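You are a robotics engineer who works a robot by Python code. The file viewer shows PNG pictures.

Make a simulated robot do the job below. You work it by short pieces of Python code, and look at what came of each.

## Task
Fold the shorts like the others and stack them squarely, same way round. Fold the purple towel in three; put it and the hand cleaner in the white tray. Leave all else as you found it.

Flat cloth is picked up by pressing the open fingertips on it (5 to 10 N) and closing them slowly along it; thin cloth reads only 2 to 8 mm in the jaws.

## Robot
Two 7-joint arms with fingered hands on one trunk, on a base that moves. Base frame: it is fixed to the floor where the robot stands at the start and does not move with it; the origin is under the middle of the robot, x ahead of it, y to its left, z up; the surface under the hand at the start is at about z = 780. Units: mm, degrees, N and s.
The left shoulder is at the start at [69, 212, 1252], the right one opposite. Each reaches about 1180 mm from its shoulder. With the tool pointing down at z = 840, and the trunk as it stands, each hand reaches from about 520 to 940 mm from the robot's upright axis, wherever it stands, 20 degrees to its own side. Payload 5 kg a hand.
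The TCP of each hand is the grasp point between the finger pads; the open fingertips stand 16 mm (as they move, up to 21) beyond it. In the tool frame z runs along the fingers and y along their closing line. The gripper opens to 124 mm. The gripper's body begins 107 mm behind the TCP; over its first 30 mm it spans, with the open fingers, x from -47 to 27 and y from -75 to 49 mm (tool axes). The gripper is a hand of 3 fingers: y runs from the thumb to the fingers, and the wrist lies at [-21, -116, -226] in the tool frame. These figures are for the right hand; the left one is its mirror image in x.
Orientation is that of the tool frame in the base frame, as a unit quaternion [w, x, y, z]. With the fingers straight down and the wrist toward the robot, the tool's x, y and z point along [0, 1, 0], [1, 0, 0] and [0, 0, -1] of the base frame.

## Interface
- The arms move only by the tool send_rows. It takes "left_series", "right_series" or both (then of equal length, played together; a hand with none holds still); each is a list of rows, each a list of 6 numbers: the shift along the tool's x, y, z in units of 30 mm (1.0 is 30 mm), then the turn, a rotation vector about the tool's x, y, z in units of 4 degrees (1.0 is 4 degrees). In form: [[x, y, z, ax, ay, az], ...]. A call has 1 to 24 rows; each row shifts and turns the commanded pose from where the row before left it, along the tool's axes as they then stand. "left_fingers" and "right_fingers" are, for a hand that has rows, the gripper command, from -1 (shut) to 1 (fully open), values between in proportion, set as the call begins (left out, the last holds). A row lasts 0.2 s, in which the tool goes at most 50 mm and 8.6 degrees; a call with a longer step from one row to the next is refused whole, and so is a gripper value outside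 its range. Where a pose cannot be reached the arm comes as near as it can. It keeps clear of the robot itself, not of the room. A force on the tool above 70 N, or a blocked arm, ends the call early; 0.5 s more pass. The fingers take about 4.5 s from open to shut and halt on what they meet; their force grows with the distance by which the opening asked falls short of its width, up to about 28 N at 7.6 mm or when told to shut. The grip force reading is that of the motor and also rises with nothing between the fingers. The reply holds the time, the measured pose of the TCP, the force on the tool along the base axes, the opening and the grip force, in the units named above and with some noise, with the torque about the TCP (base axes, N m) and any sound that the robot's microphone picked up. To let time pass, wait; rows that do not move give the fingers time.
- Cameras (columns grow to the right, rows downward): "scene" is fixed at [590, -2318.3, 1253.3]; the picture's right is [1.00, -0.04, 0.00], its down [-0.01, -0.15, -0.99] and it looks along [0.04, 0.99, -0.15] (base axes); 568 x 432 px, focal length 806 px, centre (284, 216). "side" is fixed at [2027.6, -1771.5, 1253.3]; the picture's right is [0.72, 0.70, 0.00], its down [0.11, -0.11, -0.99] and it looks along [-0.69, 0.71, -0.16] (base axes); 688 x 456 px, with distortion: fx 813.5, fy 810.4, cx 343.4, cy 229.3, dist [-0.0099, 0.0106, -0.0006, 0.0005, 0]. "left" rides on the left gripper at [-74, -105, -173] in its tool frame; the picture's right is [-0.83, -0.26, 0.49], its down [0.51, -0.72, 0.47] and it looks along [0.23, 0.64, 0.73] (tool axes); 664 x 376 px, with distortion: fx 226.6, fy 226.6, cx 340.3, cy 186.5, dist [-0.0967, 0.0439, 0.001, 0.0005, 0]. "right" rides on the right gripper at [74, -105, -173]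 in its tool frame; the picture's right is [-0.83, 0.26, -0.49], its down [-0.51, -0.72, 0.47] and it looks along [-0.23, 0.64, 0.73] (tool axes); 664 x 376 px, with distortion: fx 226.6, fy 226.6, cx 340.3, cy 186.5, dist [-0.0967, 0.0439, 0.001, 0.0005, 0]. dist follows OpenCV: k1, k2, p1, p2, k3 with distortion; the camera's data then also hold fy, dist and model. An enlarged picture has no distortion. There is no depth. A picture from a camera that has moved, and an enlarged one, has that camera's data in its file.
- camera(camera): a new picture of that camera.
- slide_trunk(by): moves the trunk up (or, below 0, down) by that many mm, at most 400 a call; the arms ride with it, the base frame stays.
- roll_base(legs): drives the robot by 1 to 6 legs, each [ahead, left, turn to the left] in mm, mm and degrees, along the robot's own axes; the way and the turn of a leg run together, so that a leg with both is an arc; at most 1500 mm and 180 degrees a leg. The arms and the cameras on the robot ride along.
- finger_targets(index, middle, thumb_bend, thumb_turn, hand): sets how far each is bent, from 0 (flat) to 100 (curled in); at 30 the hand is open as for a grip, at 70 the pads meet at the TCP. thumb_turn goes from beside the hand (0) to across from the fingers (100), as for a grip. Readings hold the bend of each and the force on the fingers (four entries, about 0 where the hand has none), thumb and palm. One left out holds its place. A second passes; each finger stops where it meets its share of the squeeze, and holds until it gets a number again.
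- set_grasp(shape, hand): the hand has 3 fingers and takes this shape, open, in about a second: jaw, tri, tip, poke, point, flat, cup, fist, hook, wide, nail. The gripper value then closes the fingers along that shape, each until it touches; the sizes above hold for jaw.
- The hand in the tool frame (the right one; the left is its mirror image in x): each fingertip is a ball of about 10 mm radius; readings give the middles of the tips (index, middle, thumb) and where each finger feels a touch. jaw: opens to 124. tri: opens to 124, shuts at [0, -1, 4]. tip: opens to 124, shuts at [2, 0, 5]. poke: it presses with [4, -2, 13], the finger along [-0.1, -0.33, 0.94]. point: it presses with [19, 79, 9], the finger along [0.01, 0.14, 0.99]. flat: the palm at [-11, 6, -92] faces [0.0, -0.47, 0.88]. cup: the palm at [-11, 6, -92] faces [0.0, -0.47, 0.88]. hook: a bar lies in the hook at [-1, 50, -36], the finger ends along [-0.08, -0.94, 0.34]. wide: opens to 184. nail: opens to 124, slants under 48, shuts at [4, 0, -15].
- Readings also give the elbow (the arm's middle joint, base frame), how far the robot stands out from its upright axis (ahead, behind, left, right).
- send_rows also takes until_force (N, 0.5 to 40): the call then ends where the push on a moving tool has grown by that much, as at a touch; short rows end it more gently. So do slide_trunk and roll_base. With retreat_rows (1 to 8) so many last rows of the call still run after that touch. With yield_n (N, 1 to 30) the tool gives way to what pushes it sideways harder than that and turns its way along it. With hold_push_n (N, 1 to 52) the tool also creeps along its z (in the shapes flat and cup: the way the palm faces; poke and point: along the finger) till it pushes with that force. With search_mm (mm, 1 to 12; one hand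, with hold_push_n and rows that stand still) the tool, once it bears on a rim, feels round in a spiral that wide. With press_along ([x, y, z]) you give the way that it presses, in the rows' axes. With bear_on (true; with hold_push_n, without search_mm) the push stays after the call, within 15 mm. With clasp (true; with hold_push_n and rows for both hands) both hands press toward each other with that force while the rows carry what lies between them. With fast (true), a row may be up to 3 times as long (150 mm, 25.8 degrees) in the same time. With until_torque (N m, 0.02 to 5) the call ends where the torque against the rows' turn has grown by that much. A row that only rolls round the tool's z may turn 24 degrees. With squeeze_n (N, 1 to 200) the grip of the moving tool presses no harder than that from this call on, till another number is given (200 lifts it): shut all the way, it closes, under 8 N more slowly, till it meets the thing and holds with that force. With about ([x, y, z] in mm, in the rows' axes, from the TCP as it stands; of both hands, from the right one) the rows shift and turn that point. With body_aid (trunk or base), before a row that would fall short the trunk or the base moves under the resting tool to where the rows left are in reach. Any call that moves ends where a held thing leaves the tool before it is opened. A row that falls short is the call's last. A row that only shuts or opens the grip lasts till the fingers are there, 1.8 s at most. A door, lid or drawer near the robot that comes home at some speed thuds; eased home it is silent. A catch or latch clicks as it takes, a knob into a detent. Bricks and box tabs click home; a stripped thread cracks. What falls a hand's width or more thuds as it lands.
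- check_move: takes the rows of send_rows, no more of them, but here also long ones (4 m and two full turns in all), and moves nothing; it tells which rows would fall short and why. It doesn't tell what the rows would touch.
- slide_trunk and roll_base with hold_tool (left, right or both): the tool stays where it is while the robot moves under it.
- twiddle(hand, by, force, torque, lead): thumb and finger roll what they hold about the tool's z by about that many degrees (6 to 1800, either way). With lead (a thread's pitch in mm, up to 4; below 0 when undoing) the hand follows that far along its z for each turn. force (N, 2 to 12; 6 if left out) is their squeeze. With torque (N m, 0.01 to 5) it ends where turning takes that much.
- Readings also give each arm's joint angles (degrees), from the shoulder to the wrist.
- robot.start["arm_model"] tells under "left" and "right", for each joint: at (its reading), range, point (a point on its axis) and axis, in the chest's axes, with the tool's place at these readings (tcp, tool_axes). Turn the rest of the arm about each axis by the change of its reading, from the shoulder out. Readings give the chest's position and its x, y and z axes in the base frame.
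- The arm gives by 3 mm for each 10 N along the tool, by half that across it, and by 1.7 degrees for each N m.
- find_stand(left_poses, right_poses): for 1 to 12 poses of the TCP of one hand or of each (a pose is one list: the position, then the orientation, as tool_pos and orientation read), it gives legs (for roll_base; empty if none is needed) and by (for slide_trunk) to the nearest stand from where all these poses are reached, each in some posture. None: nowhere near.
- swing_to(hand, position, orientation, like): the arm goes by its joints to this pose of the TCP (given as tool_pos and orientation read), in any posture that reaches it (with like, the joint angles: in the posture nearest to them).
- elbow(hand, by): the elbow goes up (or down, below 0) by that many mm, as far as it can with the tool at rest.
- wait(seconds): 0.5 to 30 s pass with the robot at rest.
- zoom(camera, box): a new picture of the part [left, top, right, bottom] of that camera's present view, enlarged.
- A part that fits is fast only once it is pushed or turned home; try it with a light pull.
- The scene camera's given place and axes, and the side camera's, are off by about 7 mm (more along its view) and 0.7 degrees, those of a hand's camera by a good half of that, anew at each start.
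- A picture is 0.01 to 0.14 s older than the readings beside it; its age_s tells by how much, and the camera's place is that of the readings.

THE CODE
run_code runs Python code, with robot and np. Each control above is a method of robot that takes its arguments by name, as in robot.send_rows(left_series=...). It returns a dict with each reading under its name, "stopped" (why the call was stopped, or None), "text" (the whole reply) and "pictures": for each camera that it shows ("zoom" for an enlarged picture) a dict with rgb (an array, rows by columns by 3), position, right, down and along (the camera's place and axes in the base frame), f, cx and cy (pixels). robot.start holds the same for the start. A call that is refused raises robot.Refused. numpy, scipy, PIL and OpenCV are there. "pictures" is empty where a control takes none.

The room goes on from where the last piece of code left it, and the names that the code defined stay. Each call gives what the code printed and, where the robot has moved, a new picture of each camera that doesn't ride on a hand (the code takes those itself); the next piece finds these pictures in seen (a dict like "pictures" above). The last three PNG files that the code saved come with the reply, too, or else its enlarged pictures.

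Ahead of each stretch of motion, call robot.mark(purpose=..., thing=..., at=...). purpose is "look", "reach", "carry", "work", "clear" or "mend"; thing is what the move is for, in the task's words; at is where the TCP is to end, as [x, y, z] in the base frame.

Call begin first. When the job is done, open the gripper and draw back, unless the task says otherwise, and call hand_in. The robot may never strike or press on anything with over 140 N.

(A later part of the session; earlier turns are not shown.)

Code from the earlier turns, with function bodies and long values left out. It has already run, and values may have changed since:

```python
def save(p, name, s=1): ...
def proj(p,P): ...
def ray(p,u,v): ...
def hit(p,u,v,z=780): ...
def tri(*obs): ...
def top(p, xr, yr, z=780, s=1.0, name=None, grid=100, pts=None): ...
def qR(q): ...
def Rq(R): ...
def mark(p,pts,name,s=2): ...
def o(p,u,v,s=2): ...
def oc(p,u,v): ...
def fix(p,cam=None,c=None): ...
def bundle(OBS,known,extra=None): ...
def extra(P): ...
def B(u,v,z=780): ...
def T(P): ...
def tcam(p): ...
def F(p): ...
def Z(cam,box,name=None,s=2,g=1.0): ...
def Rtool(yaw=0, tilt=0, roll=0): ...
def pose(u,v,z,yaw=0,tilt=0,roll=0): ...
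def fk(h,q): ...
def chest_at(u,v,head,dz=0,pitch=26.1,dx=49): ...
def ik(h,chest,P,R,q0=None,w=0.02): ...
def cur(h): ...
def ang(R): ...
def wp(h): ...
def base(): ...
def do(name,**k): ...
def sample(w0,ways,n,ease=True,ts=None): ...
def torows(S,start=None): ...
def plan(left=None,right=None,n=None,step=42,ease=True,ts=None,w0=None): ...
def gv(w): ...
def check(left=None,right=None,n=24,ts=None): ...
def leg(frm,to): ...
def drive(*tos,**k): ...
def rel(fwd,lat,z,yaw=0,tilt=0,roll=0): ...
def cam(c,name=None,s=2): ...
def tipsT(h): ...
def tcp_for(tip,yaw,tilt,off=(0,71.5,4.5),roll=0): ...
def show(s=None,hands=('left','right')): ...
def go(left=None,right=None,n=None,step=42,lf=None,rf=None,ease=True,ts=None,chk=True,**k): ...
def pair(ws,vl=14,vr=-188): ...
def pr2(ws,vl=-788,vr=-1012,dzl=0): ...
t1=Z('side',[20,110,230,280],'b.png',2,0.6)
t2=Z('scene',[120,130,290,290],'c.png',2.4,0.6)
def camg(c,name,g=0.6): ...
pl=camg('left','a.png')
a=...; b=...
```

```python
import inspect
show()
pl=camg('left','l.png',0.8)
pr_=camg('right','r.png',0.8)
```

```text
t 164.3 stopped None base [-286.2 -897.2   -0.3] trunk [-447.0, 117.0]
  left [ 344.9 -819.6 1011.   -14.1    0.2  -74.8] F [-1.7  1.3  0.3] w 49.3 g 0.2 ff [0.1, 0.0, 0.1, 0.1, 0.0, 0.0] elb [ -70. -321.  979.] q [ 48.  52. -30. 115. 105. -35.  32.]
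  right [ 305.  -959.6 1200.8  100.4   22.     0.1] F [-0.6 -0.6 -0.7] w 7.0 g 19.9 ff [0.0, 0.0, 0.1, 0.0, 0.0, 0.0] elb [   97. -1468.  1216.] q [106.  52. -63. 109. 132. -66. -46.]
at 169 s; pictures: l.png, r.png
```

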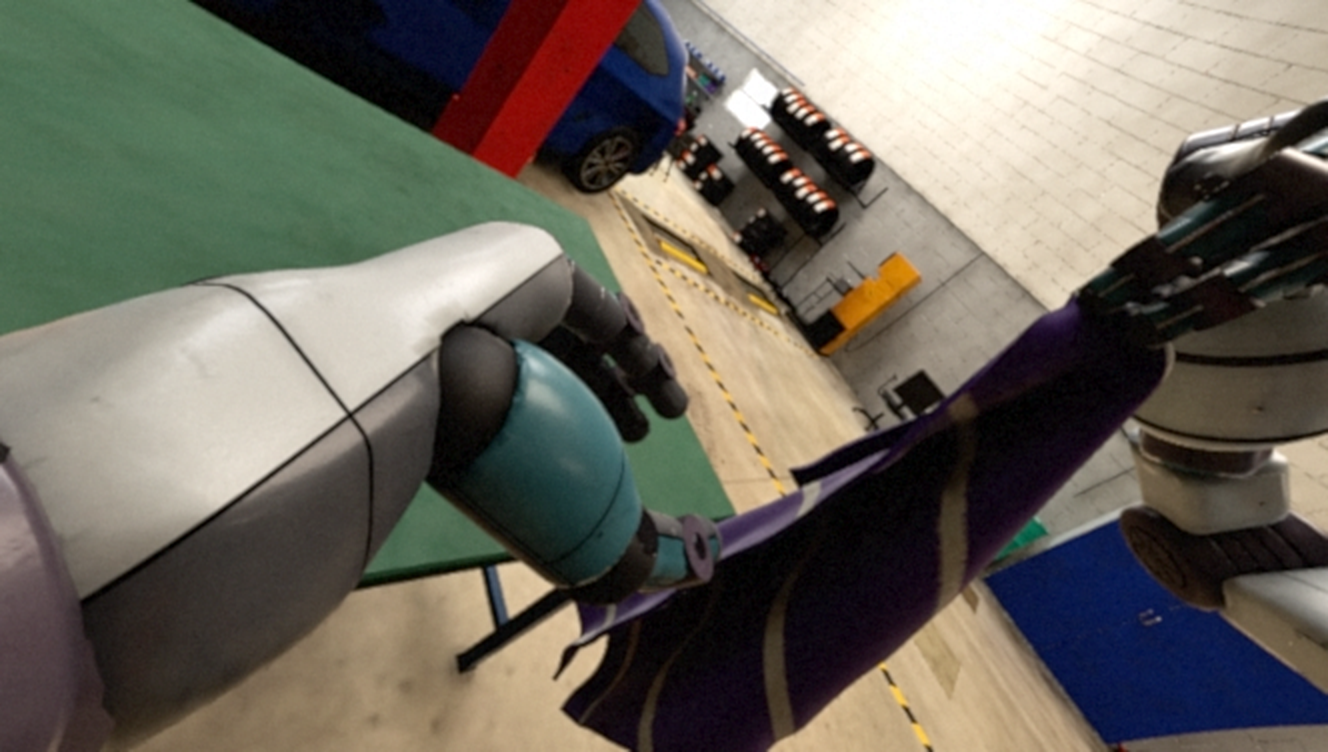

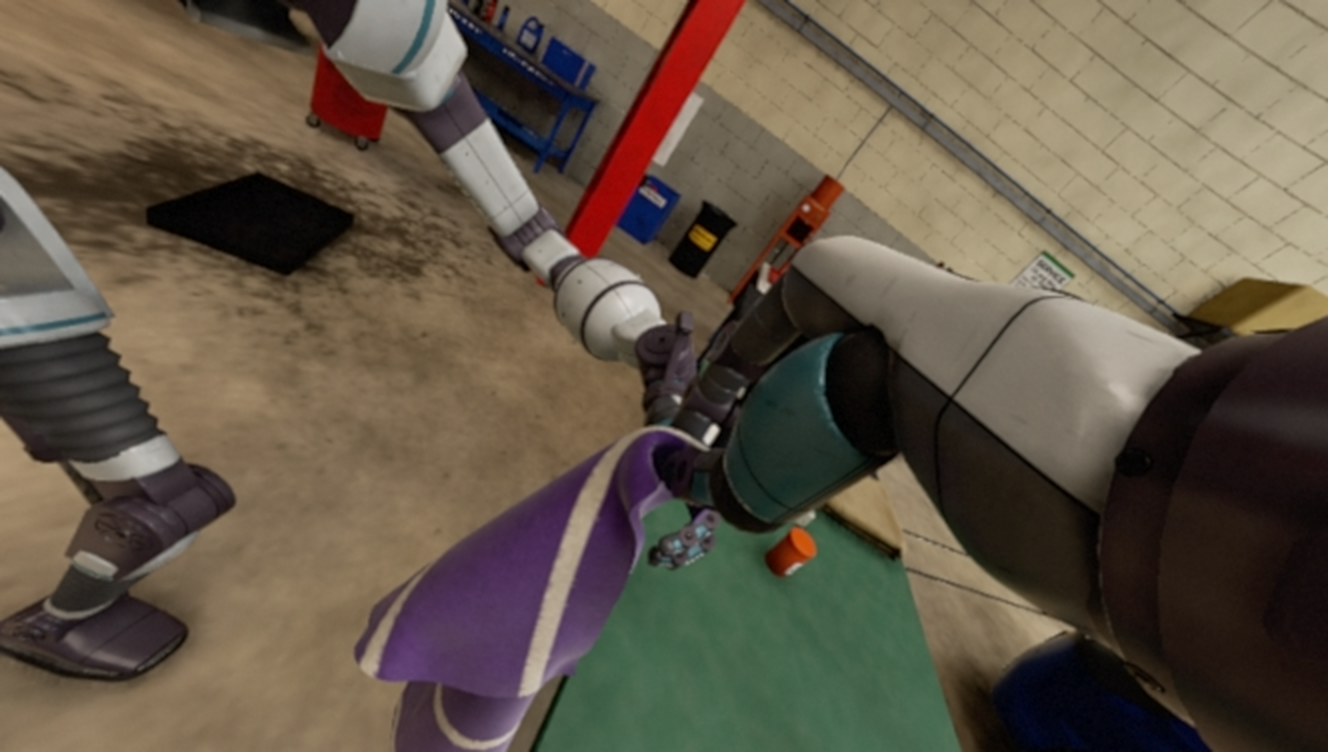

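```python
ps=F(robot.camera(camera='scene')['pictures']['scene']); pd=F(robot.camera(camera='side')['pictures']['side'])
A=np.array([341,-969,1003.])
print(proj(ps,A),proj(pd,A))
a=proj(ps,A); b=proj(pd,A)
a=np.ravel(a);b=np.ravel(b)
zs=Z('scene',[int(a[0]-150),int(a[1]-160),int(a[0]+150),int(a[1]+150)],'zs.png',s=2,g=0.7)
zd=Z('side',[int(b[0]-120),int(b[1]-110),int(b[0]+120),int(b[1]+130)],'zd.png',s=2,g=0.7)
print(tipsT('left'),tipsT('right'))
print(Rtool(-14,0,-75))
```

```text
Traceback (most recent call last):
  File "code68", line 1, in <module>
    ps=F(robot.camera(camera='scene')['pictures']['scene']); pd=F(robot.camera(camera='side')['pictures']['side'])
  File "code9", line 14, in F
    def F(p): return tcam(fix(p))
                          ~~~^^^
  File "code8", line 32, in fix
    cam=cam or p['cam']; c=CORR[cam] if c is None else c
               ~^^^^^^^
KeyError: 'cam'
at 169 s; pictures: none, as the robot has not moved
```

```python
ps=F(cam('scene')); pd=F(cam('side'))
A=np.array([341,-969,1003.])
a=np.ravel(proj(ps,A)); b=np.ravel(proj(pd,A)); print(a,b)
zs=Z('scene',[int(a[0]-150),int(a[1]-160),int(a[0]+150),int(a[1]+150)],'zs.png',s=2,g=0.7)
zd=Z('side',[int(b[0]-120),int(b[1]-110),int(b[0]+120),int(b[1]+130)],'zd.png',s=2,g=0.7)
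print(tipsT('left'),tipsT('right'))
print(Rtool(-14,0,-75))
```

```text
[204.36117196 250.37567426] [108.07429566 218.16636436]
Traceback (most recent call last):
  File "code69", line 5, in <module>
    zd=Z('side',[int(b[0]-120),int(b[1]-110),int(b[0]+120),int(b[1]+130)],'zd.png',s=2,g=0.7)
  File "code10", line 3, in Z
    z=robot.zoom(camera=cam,box=box)['pictures']['zoom']; z['cam']=cam
      ~~~~~~~~~~^^^^^^^^^^^^^^^^^^^^
Refused: -11 is not a number from 0 to 688
at 169 s; pictures: zs.png
```

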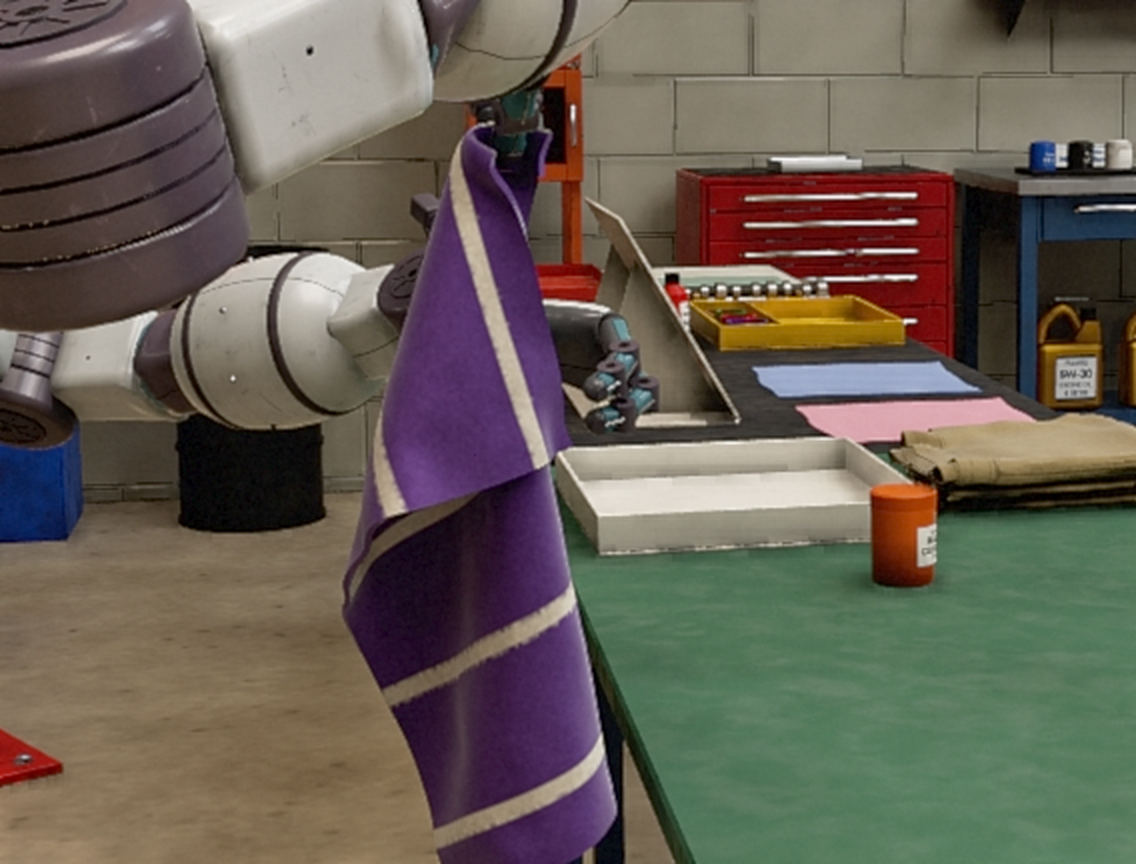

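```python
G=np.array([318,-991,1028.]); R=Rtool(-42,0,-75); print(np.round(R,2))
pre=G-75*R[:,2]; print(pre)
w=[*pre,-42,0,-75]
print(check(left=[w,[*G,-42,0,-75]]))
robot.mark(purpose='mend',thing='purple towel, loose corner',at=list(B(*G)))
go(left=[[378,-880,1035,-32,0,-75],w],lf=42)
pl=camg('left','l.png',0.6)
zs=Z('scene',[120,170,290,330],'zs.png',s=2,g=0.7)
zd=Z('side',[20,140,200,290],'zd.png',s=2,g=0.7)
```

```text
[[ 0.14  0.85 -0.51]
 [ 0.22 -0.53 -0.82]
 [-0.97  0.   -0.26]]
[ 356.38970274 -929.56363315 1047.41142838]
every row is in reach
left fingertips at the last pose, as now bent (base frame): [[510.0, -945.0, 1035.0], [513.0, -940.0, 1011.0], [454.0, -905.0, 1027.0]]
t 170.1 stopped None base [-286.2 -897.2   -0.3] trunk [-447.0, 117.0]
  left [ 356.2 -929.8 1047.6  -42.7    0.8  -75.2] F [-3.6  1.4 -0.8] w 43.5 g 0.0 ff [0.1, 0.0, 0.1, 0.0, 0.0, 0.0] elb [  73. -440.  959.] q [ 66.  34. -38.  98. 116. -62.  20.]
at 171 s; pictures: scene, side, l.png, zs.png, zd.png
```

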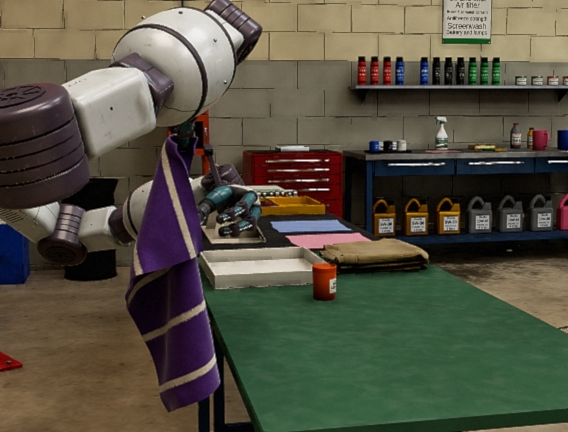

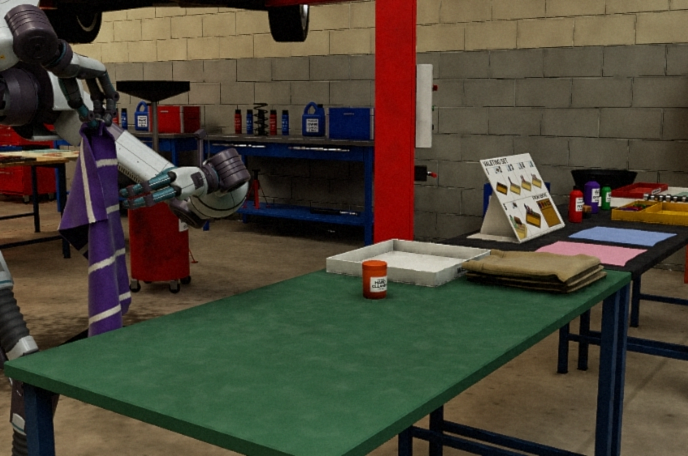

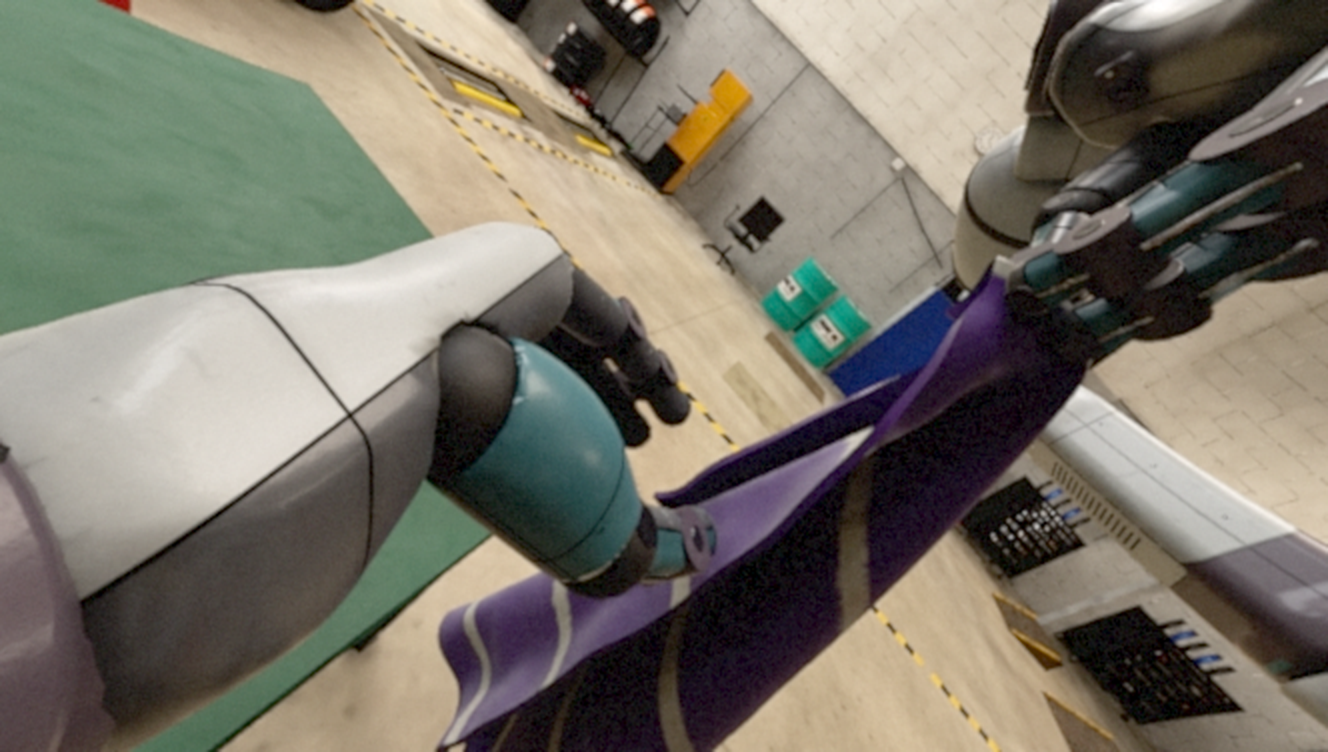

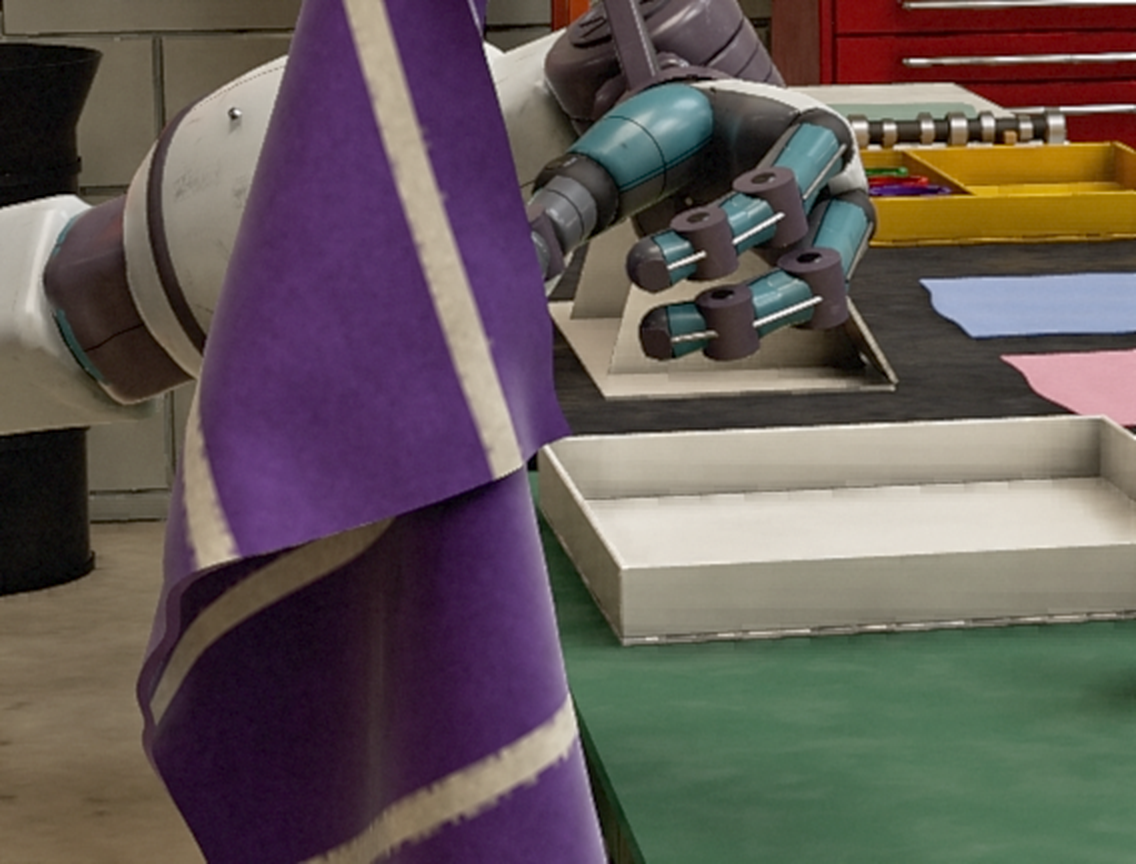

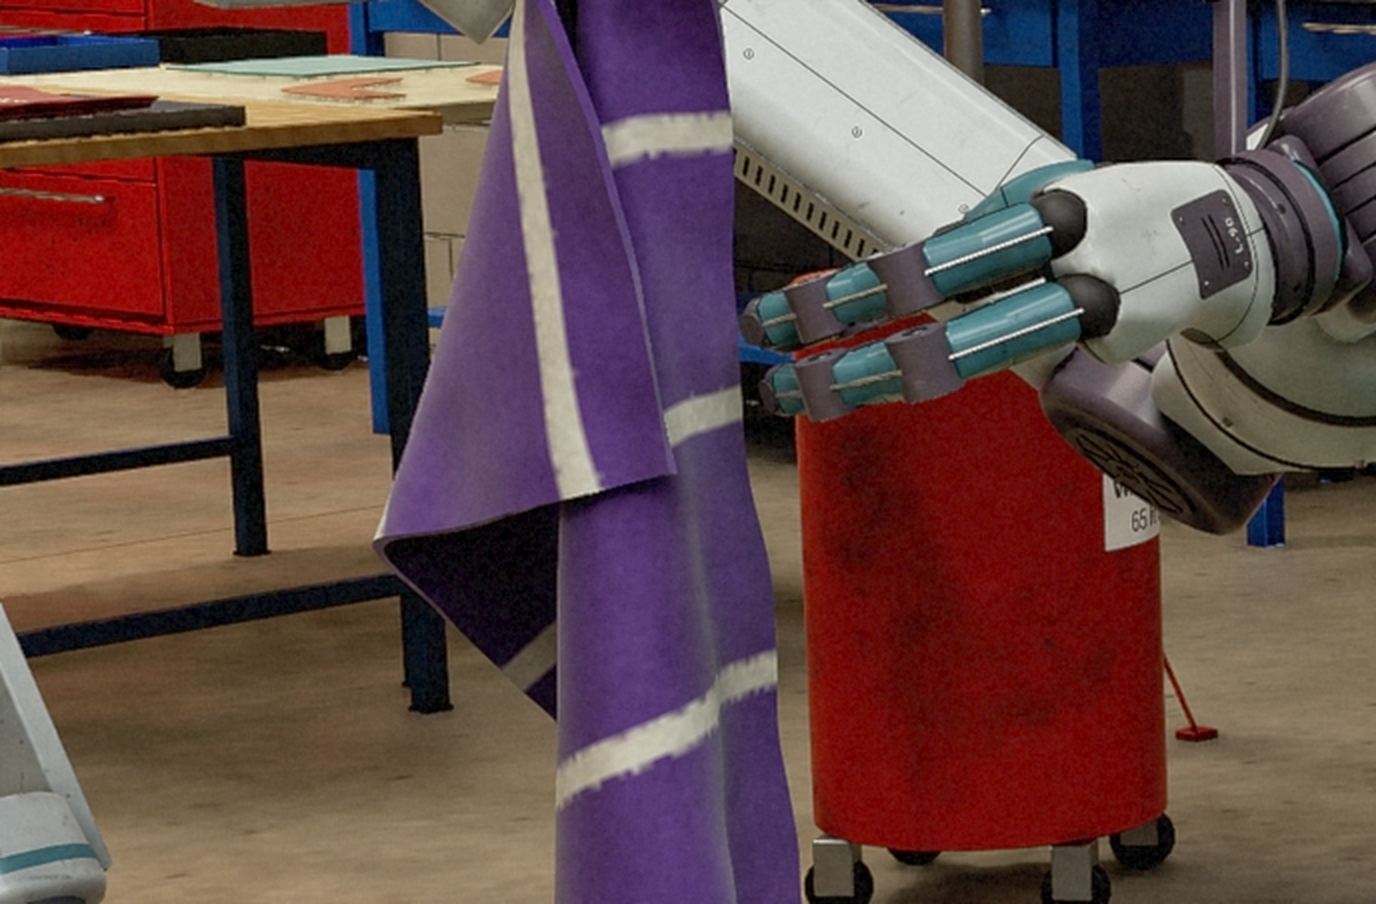

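```python
L=F(pl);S=F(zs);D=F(zd)
print('A',tri((L,657/2,497/2),(S,571/2,435/2),(D,676/2,474/2)))
print('s1',tri((S,505/2,473/2),(D,580/2,497/2)))
for z in (1020,1040,1060): 
    print(z, )
print(tipsT('left'))
# body points
print('body stripe3 at the side edge',tri((L,682/2,603/2),(D,743/2,403/2)))
print('body stripe2 at the side edge',tri((L,868/2,432/2),(D,731/2,130/2)))
z=Z('left',[280,150,480,290],'zl.png',s=2,g=0.55)
print(np.round(proj(S,np.array([337,-971,1033.]))*2),np.round(proj(D,np.array([337,-971,1033.]))*2),np.round(proj(L,np.array([337,-971,1033.]))*2))
```

```text
A (array([ 342.2227156 , -969.07600159, 1001.9069731 ]), [1.2, 1.2, 1.0])
s1 (array([ 318.78491437, -992.9220302 ,  995.20709031]), [0.1, 0.1])
1020
1040
1060
[array([ 374.67151598, -956.09865227, 1055.32774159]), array([ 378.6050626 , -950.95767539, 1030.44888375]), array([ 330.30197246, -910.52117013, 1046.28967051])]
body stripe3 at the side edge (array([ 307.22031932, -909.20489235, 1017.41189216]), [0.3, 0.3])
body stripe2 at the side edge (array([ 321.74135881, -922.59089009, 1121.20110066]), [3.6, 3.6])
[552. 346.] [660. 385.] [703. 473.]
at 174 s; pictures: zl.png
```

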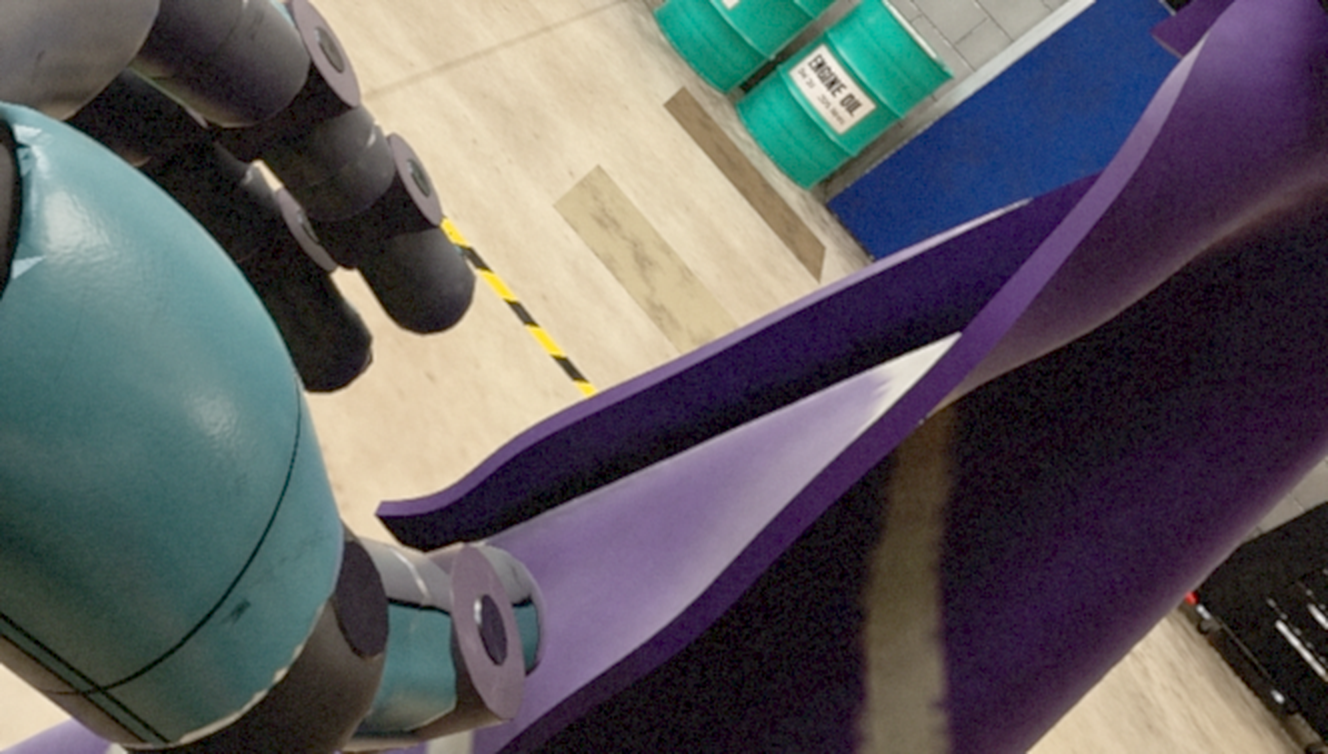

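```python
robot.mark(purpose='mend',thing='purple towel, loose corner',at=list(B(321,-1001,1027)))
go(left=[[346,-955,1039,-42,0,-75],[341,-975,1033,-42,0,-75],[321,-1001,1027,-42,0,-75]],lf=27,n=7)
print(tipsT('left'))
z=Z('left',[280,150,480,290],'zl.png',s=2,g=0.55)
zs=Z('scene',[120,170,290,330],'zs.png',s=2,g=0.7)
zd=Z('side',[20,140,200,290],'zd.png',s=2,g=0.7)
```

```text
t 175.5 stopped None base [-286.2 -897.2   -0.3] trunk [-447.0, 117.0]
  left [  320.7 -1001.1  1027.1   -40.2    -1.9   -75. ] F [-3.6  1.5 -0.6] w 27.5 g 0.1 ff [0.1, 0.0, 0.1, 0.0, 0.0, 0.1] elb [  74. -468.  939.] q [ 65.  30. -43. 102. 109. -56.  25.]
[array([  332.65200876, -1022.62935906,  1034.37655927]), array([  336.88356791, -1016.4157187 ,  1009.36007309]), array([ 301.65668736, -986.71725127, 1026.95291023])]
at 177 s; pictures: scene, side, zl.png, zs.png, zd.png
```

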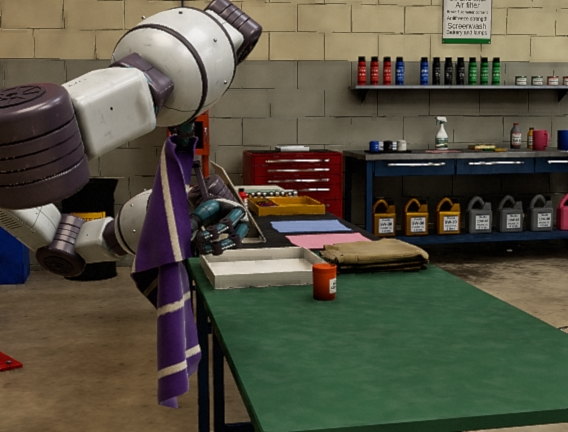

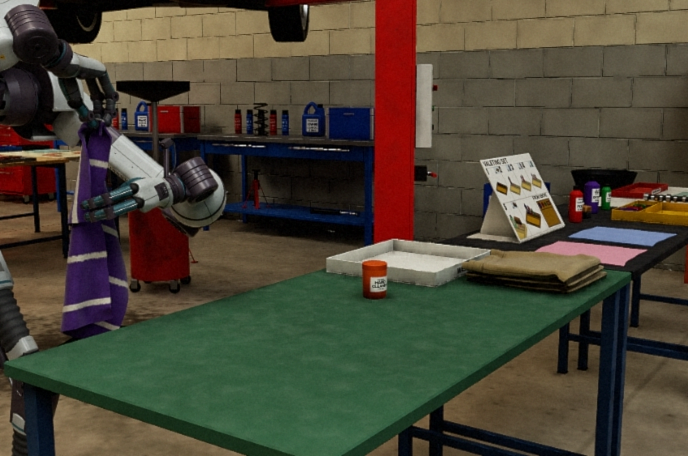

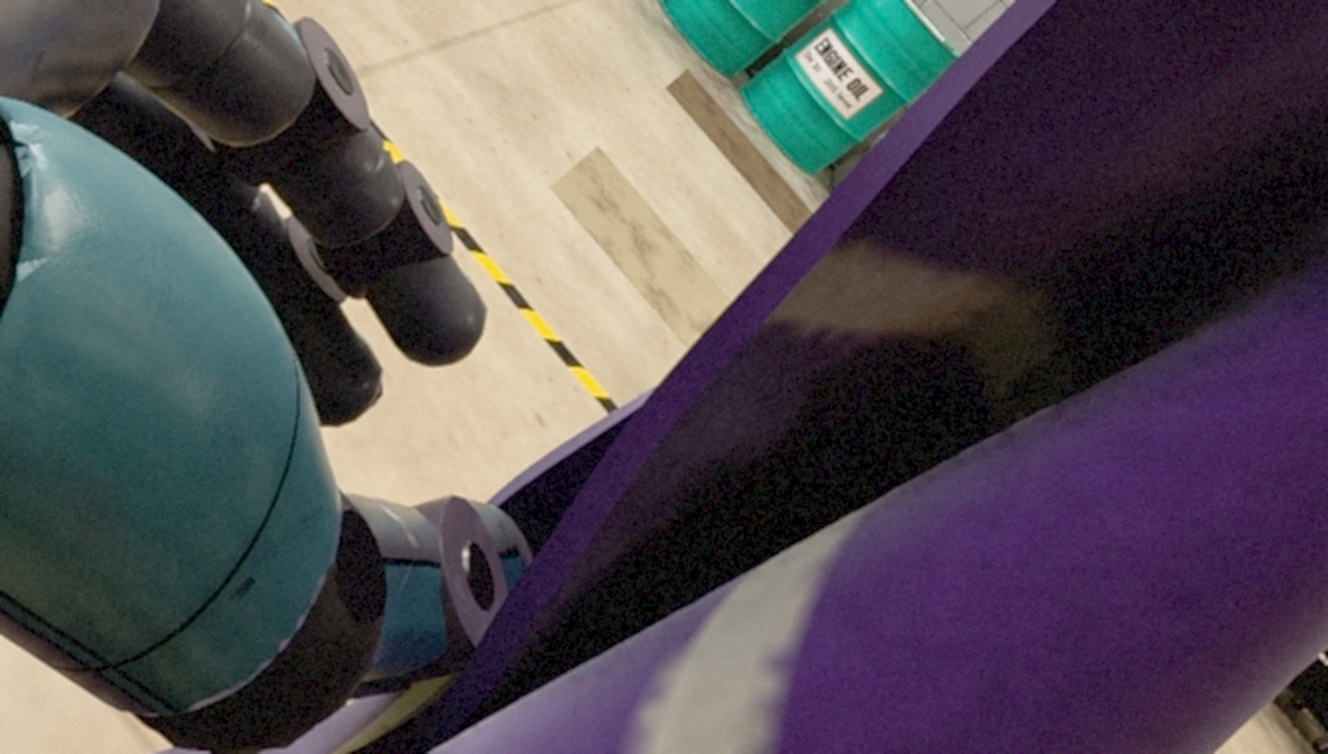

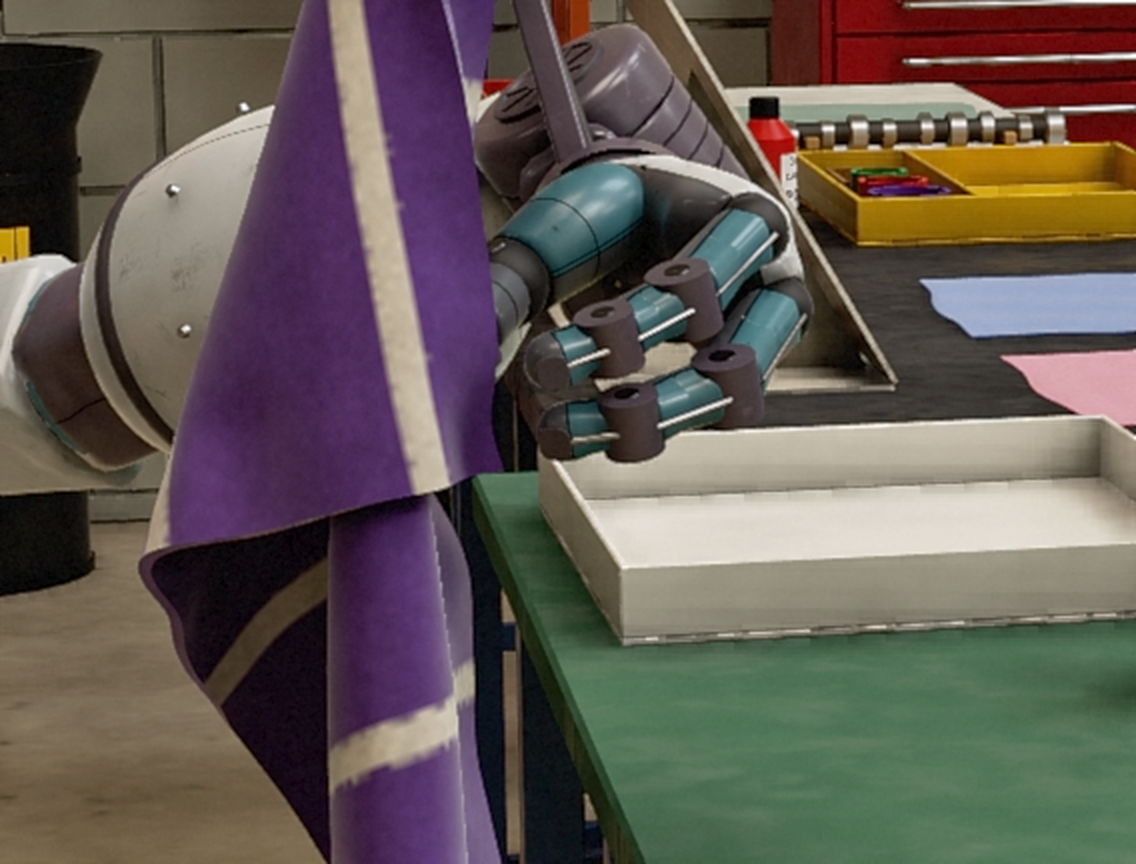

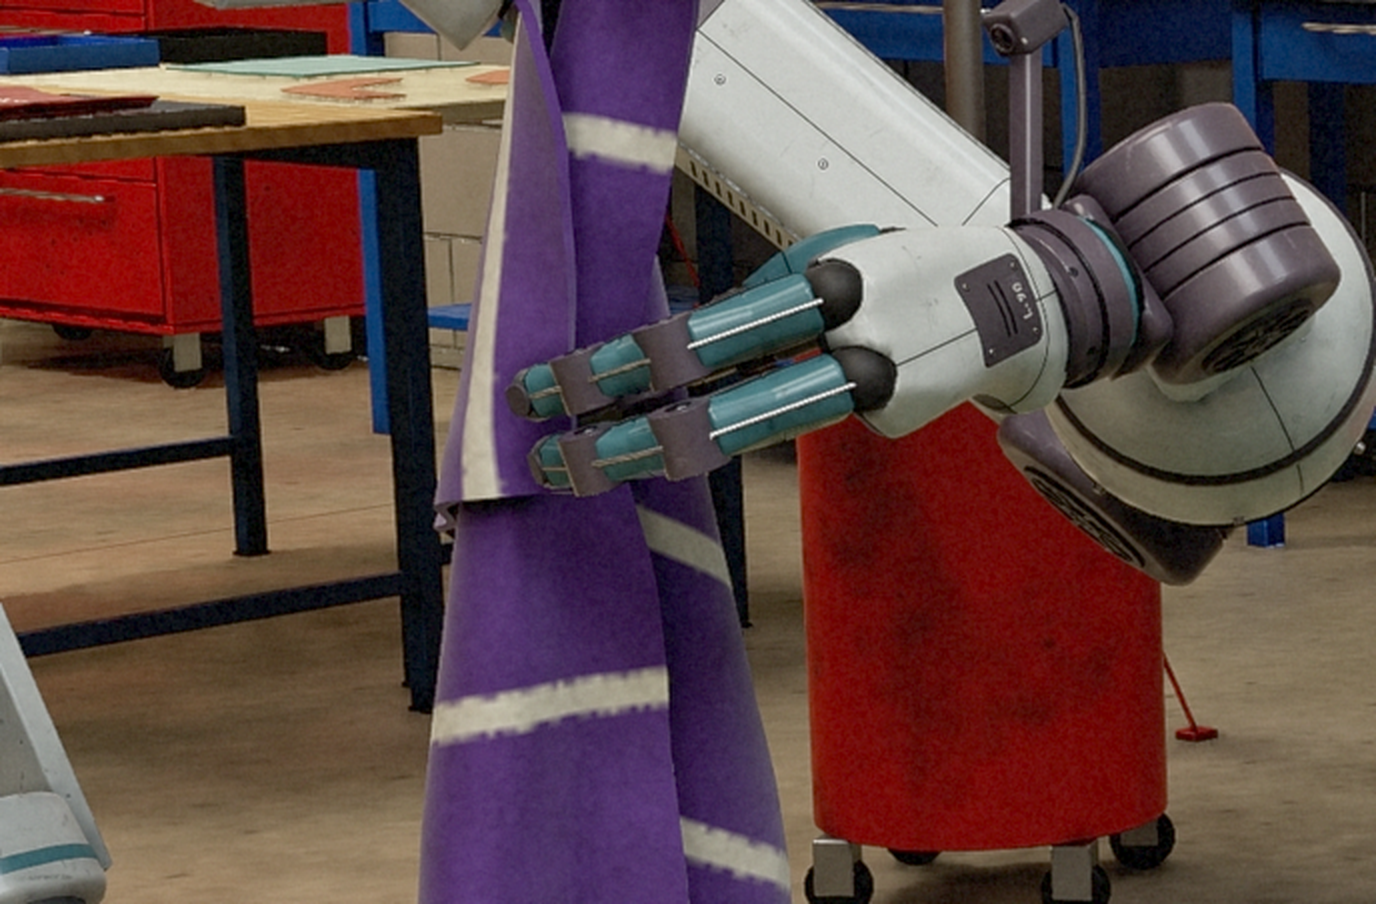

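```python
S=F(zs);D=F(zd);L=F(z)
print('s1',tri((S,430/2,490/2),(D,482/2,497/2)))
def edge_match(P1,p1,P2,poly):
    best=None
    poly=np.array(poly,float)
    for i in range(len(poly)-1):
        for t in np.linspace(0,1,40):
            q=poly[i]*(1-t)+poly[i+1]*t
            X,e=tri((P1,p1[0]/2,p1[1]/2),(P2,q[0]/2,q[1]/2))
            if best is None or e[0]<best[1][0]: best=(np.round(X,1),e,np.round(q))
    return best
print('edge',edge_match(S,(494,300),D,[(570,200),(574,300),(574,345)]))
print('edge',edge_match(S,(497,360),L,[(645,395),(560,445),(492,498)]))
print('edge',edge_match(S,(494,300),L,[(700,365),(645,395),(560,445),(492,498)]))
print('stripe',edge_match(S,(405,380),D,[(490,250),(480,380),(482,497)]))
print('side',edge_match(S,(330,517),D,[(482,497),(440,505)]))
print('A',edge_match(S,(501,470),D,[(560,450),(560,520)]))
print(tipsT('left'))
pr_=camg('right','r.png',0.7); pl=camg('left','l.png',0.6)
```

```text
s1 (array([  292.77251397, -1013.63381237,   995.16440207]), [0.4, 0.4])
edge (array([ 316.5, -990. , 1051.7]), [0.0, 0.0], array([574., 333.]))
edge (array([ 311.3, -994.6, 1033.7]), [5.4, 5.4], array([495., 495.]))
edge (array([ 314.7, -970.8, 1049.5]), [3.7, 3.7], array([499., 493.]))
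stripe (array([  286.1, -1006.8,  1029.7]), [0.3, 0.3], array([480., 395.]))
side (array([  261.4, -1007.4,   987.7]), [1.5, 1.5], array([440., 505.]))
A (array([ 316.8, -999.7,  997.7]), [0.1, 0.1], array([560., 491.]))
[array([  332.65200876, -1022.62935906,  1034.37655927]), array([  336.88356791, -1016.4157187 ,  1009.36007309]), array([ 301.65668736, -986.71725127, 1026.95291023])]
at 181 s; pictures: r.png, l.png
```

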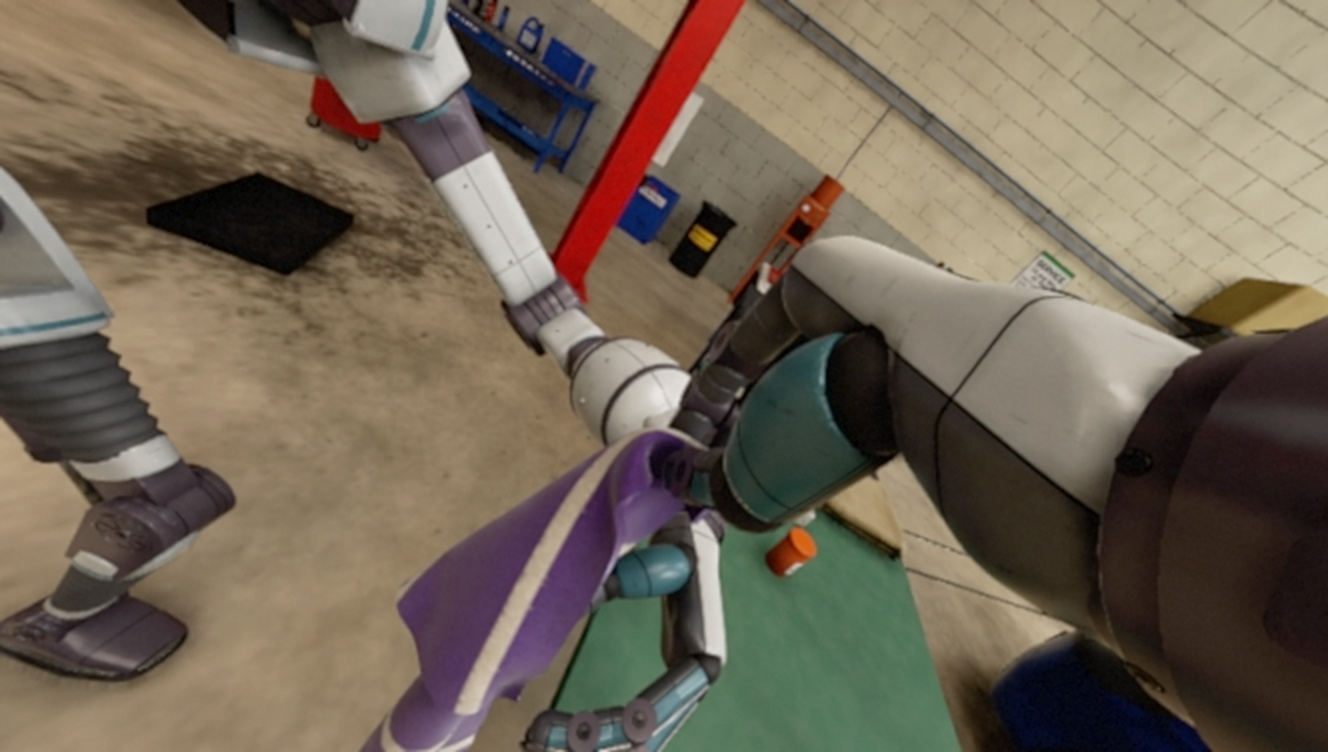

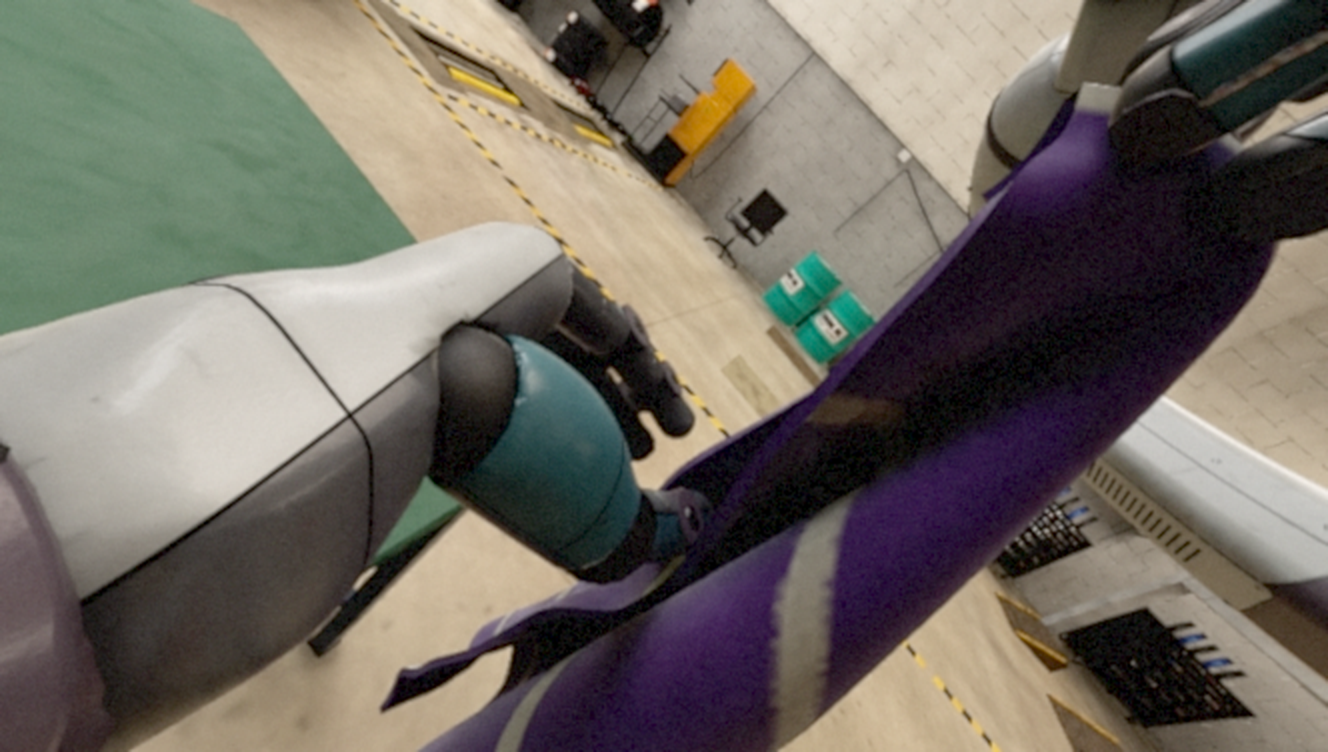

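```python
w=[[309,-1012,1027,-51,0,-75],[293,-1020,1026,-58,0,-75]]
print(check(left=w))
go(left=w,n=5)
print(tipsT('left'))
z=Z('left',[280,150,480,290],'zl.png',s=2,g=0.55)
zs=Z('scene',[120,170,290,330],'zs.png',s=2,g=0.7)
pr_=camg('right','r.png',0.7)
zd=Z('side',[20,140,200,290],None,s=2,g=0.7)
```

```text
every row is in reach
left fingertips at the last pose, as now bent (base frame): [[476.0, -975.0, 1033.0], [480.0, -971.0, 1009.0], [447.0, -937.0, 1024.0]]
t 182.2 stopped None base [-286.2 -897.2   -0.3] trunk [-447.0, 117.0]
  left [  293.2 -1019.7  1025.9   -59.8     1.9   -75.1] F [-4.1  1.4 -1.4] w 27.5 g 0.1 ff [0.1, 0.1, 0.1, 0.1, 0.1, 0.0] elb [ 108. -512.  943.] q [ 69.  24. -45.  95. 117. -70.  16.]
[array([  298.68776036, -1043.5517048 ,  1033.60088445]), array([  304.62746961, -1039.14445211,  1008.54822036]), array([  278.79269831, -1000.63797821,  1025.34869832])]
at 184 s; pictures: scene, side, zl.png, zs.png, r.png
```

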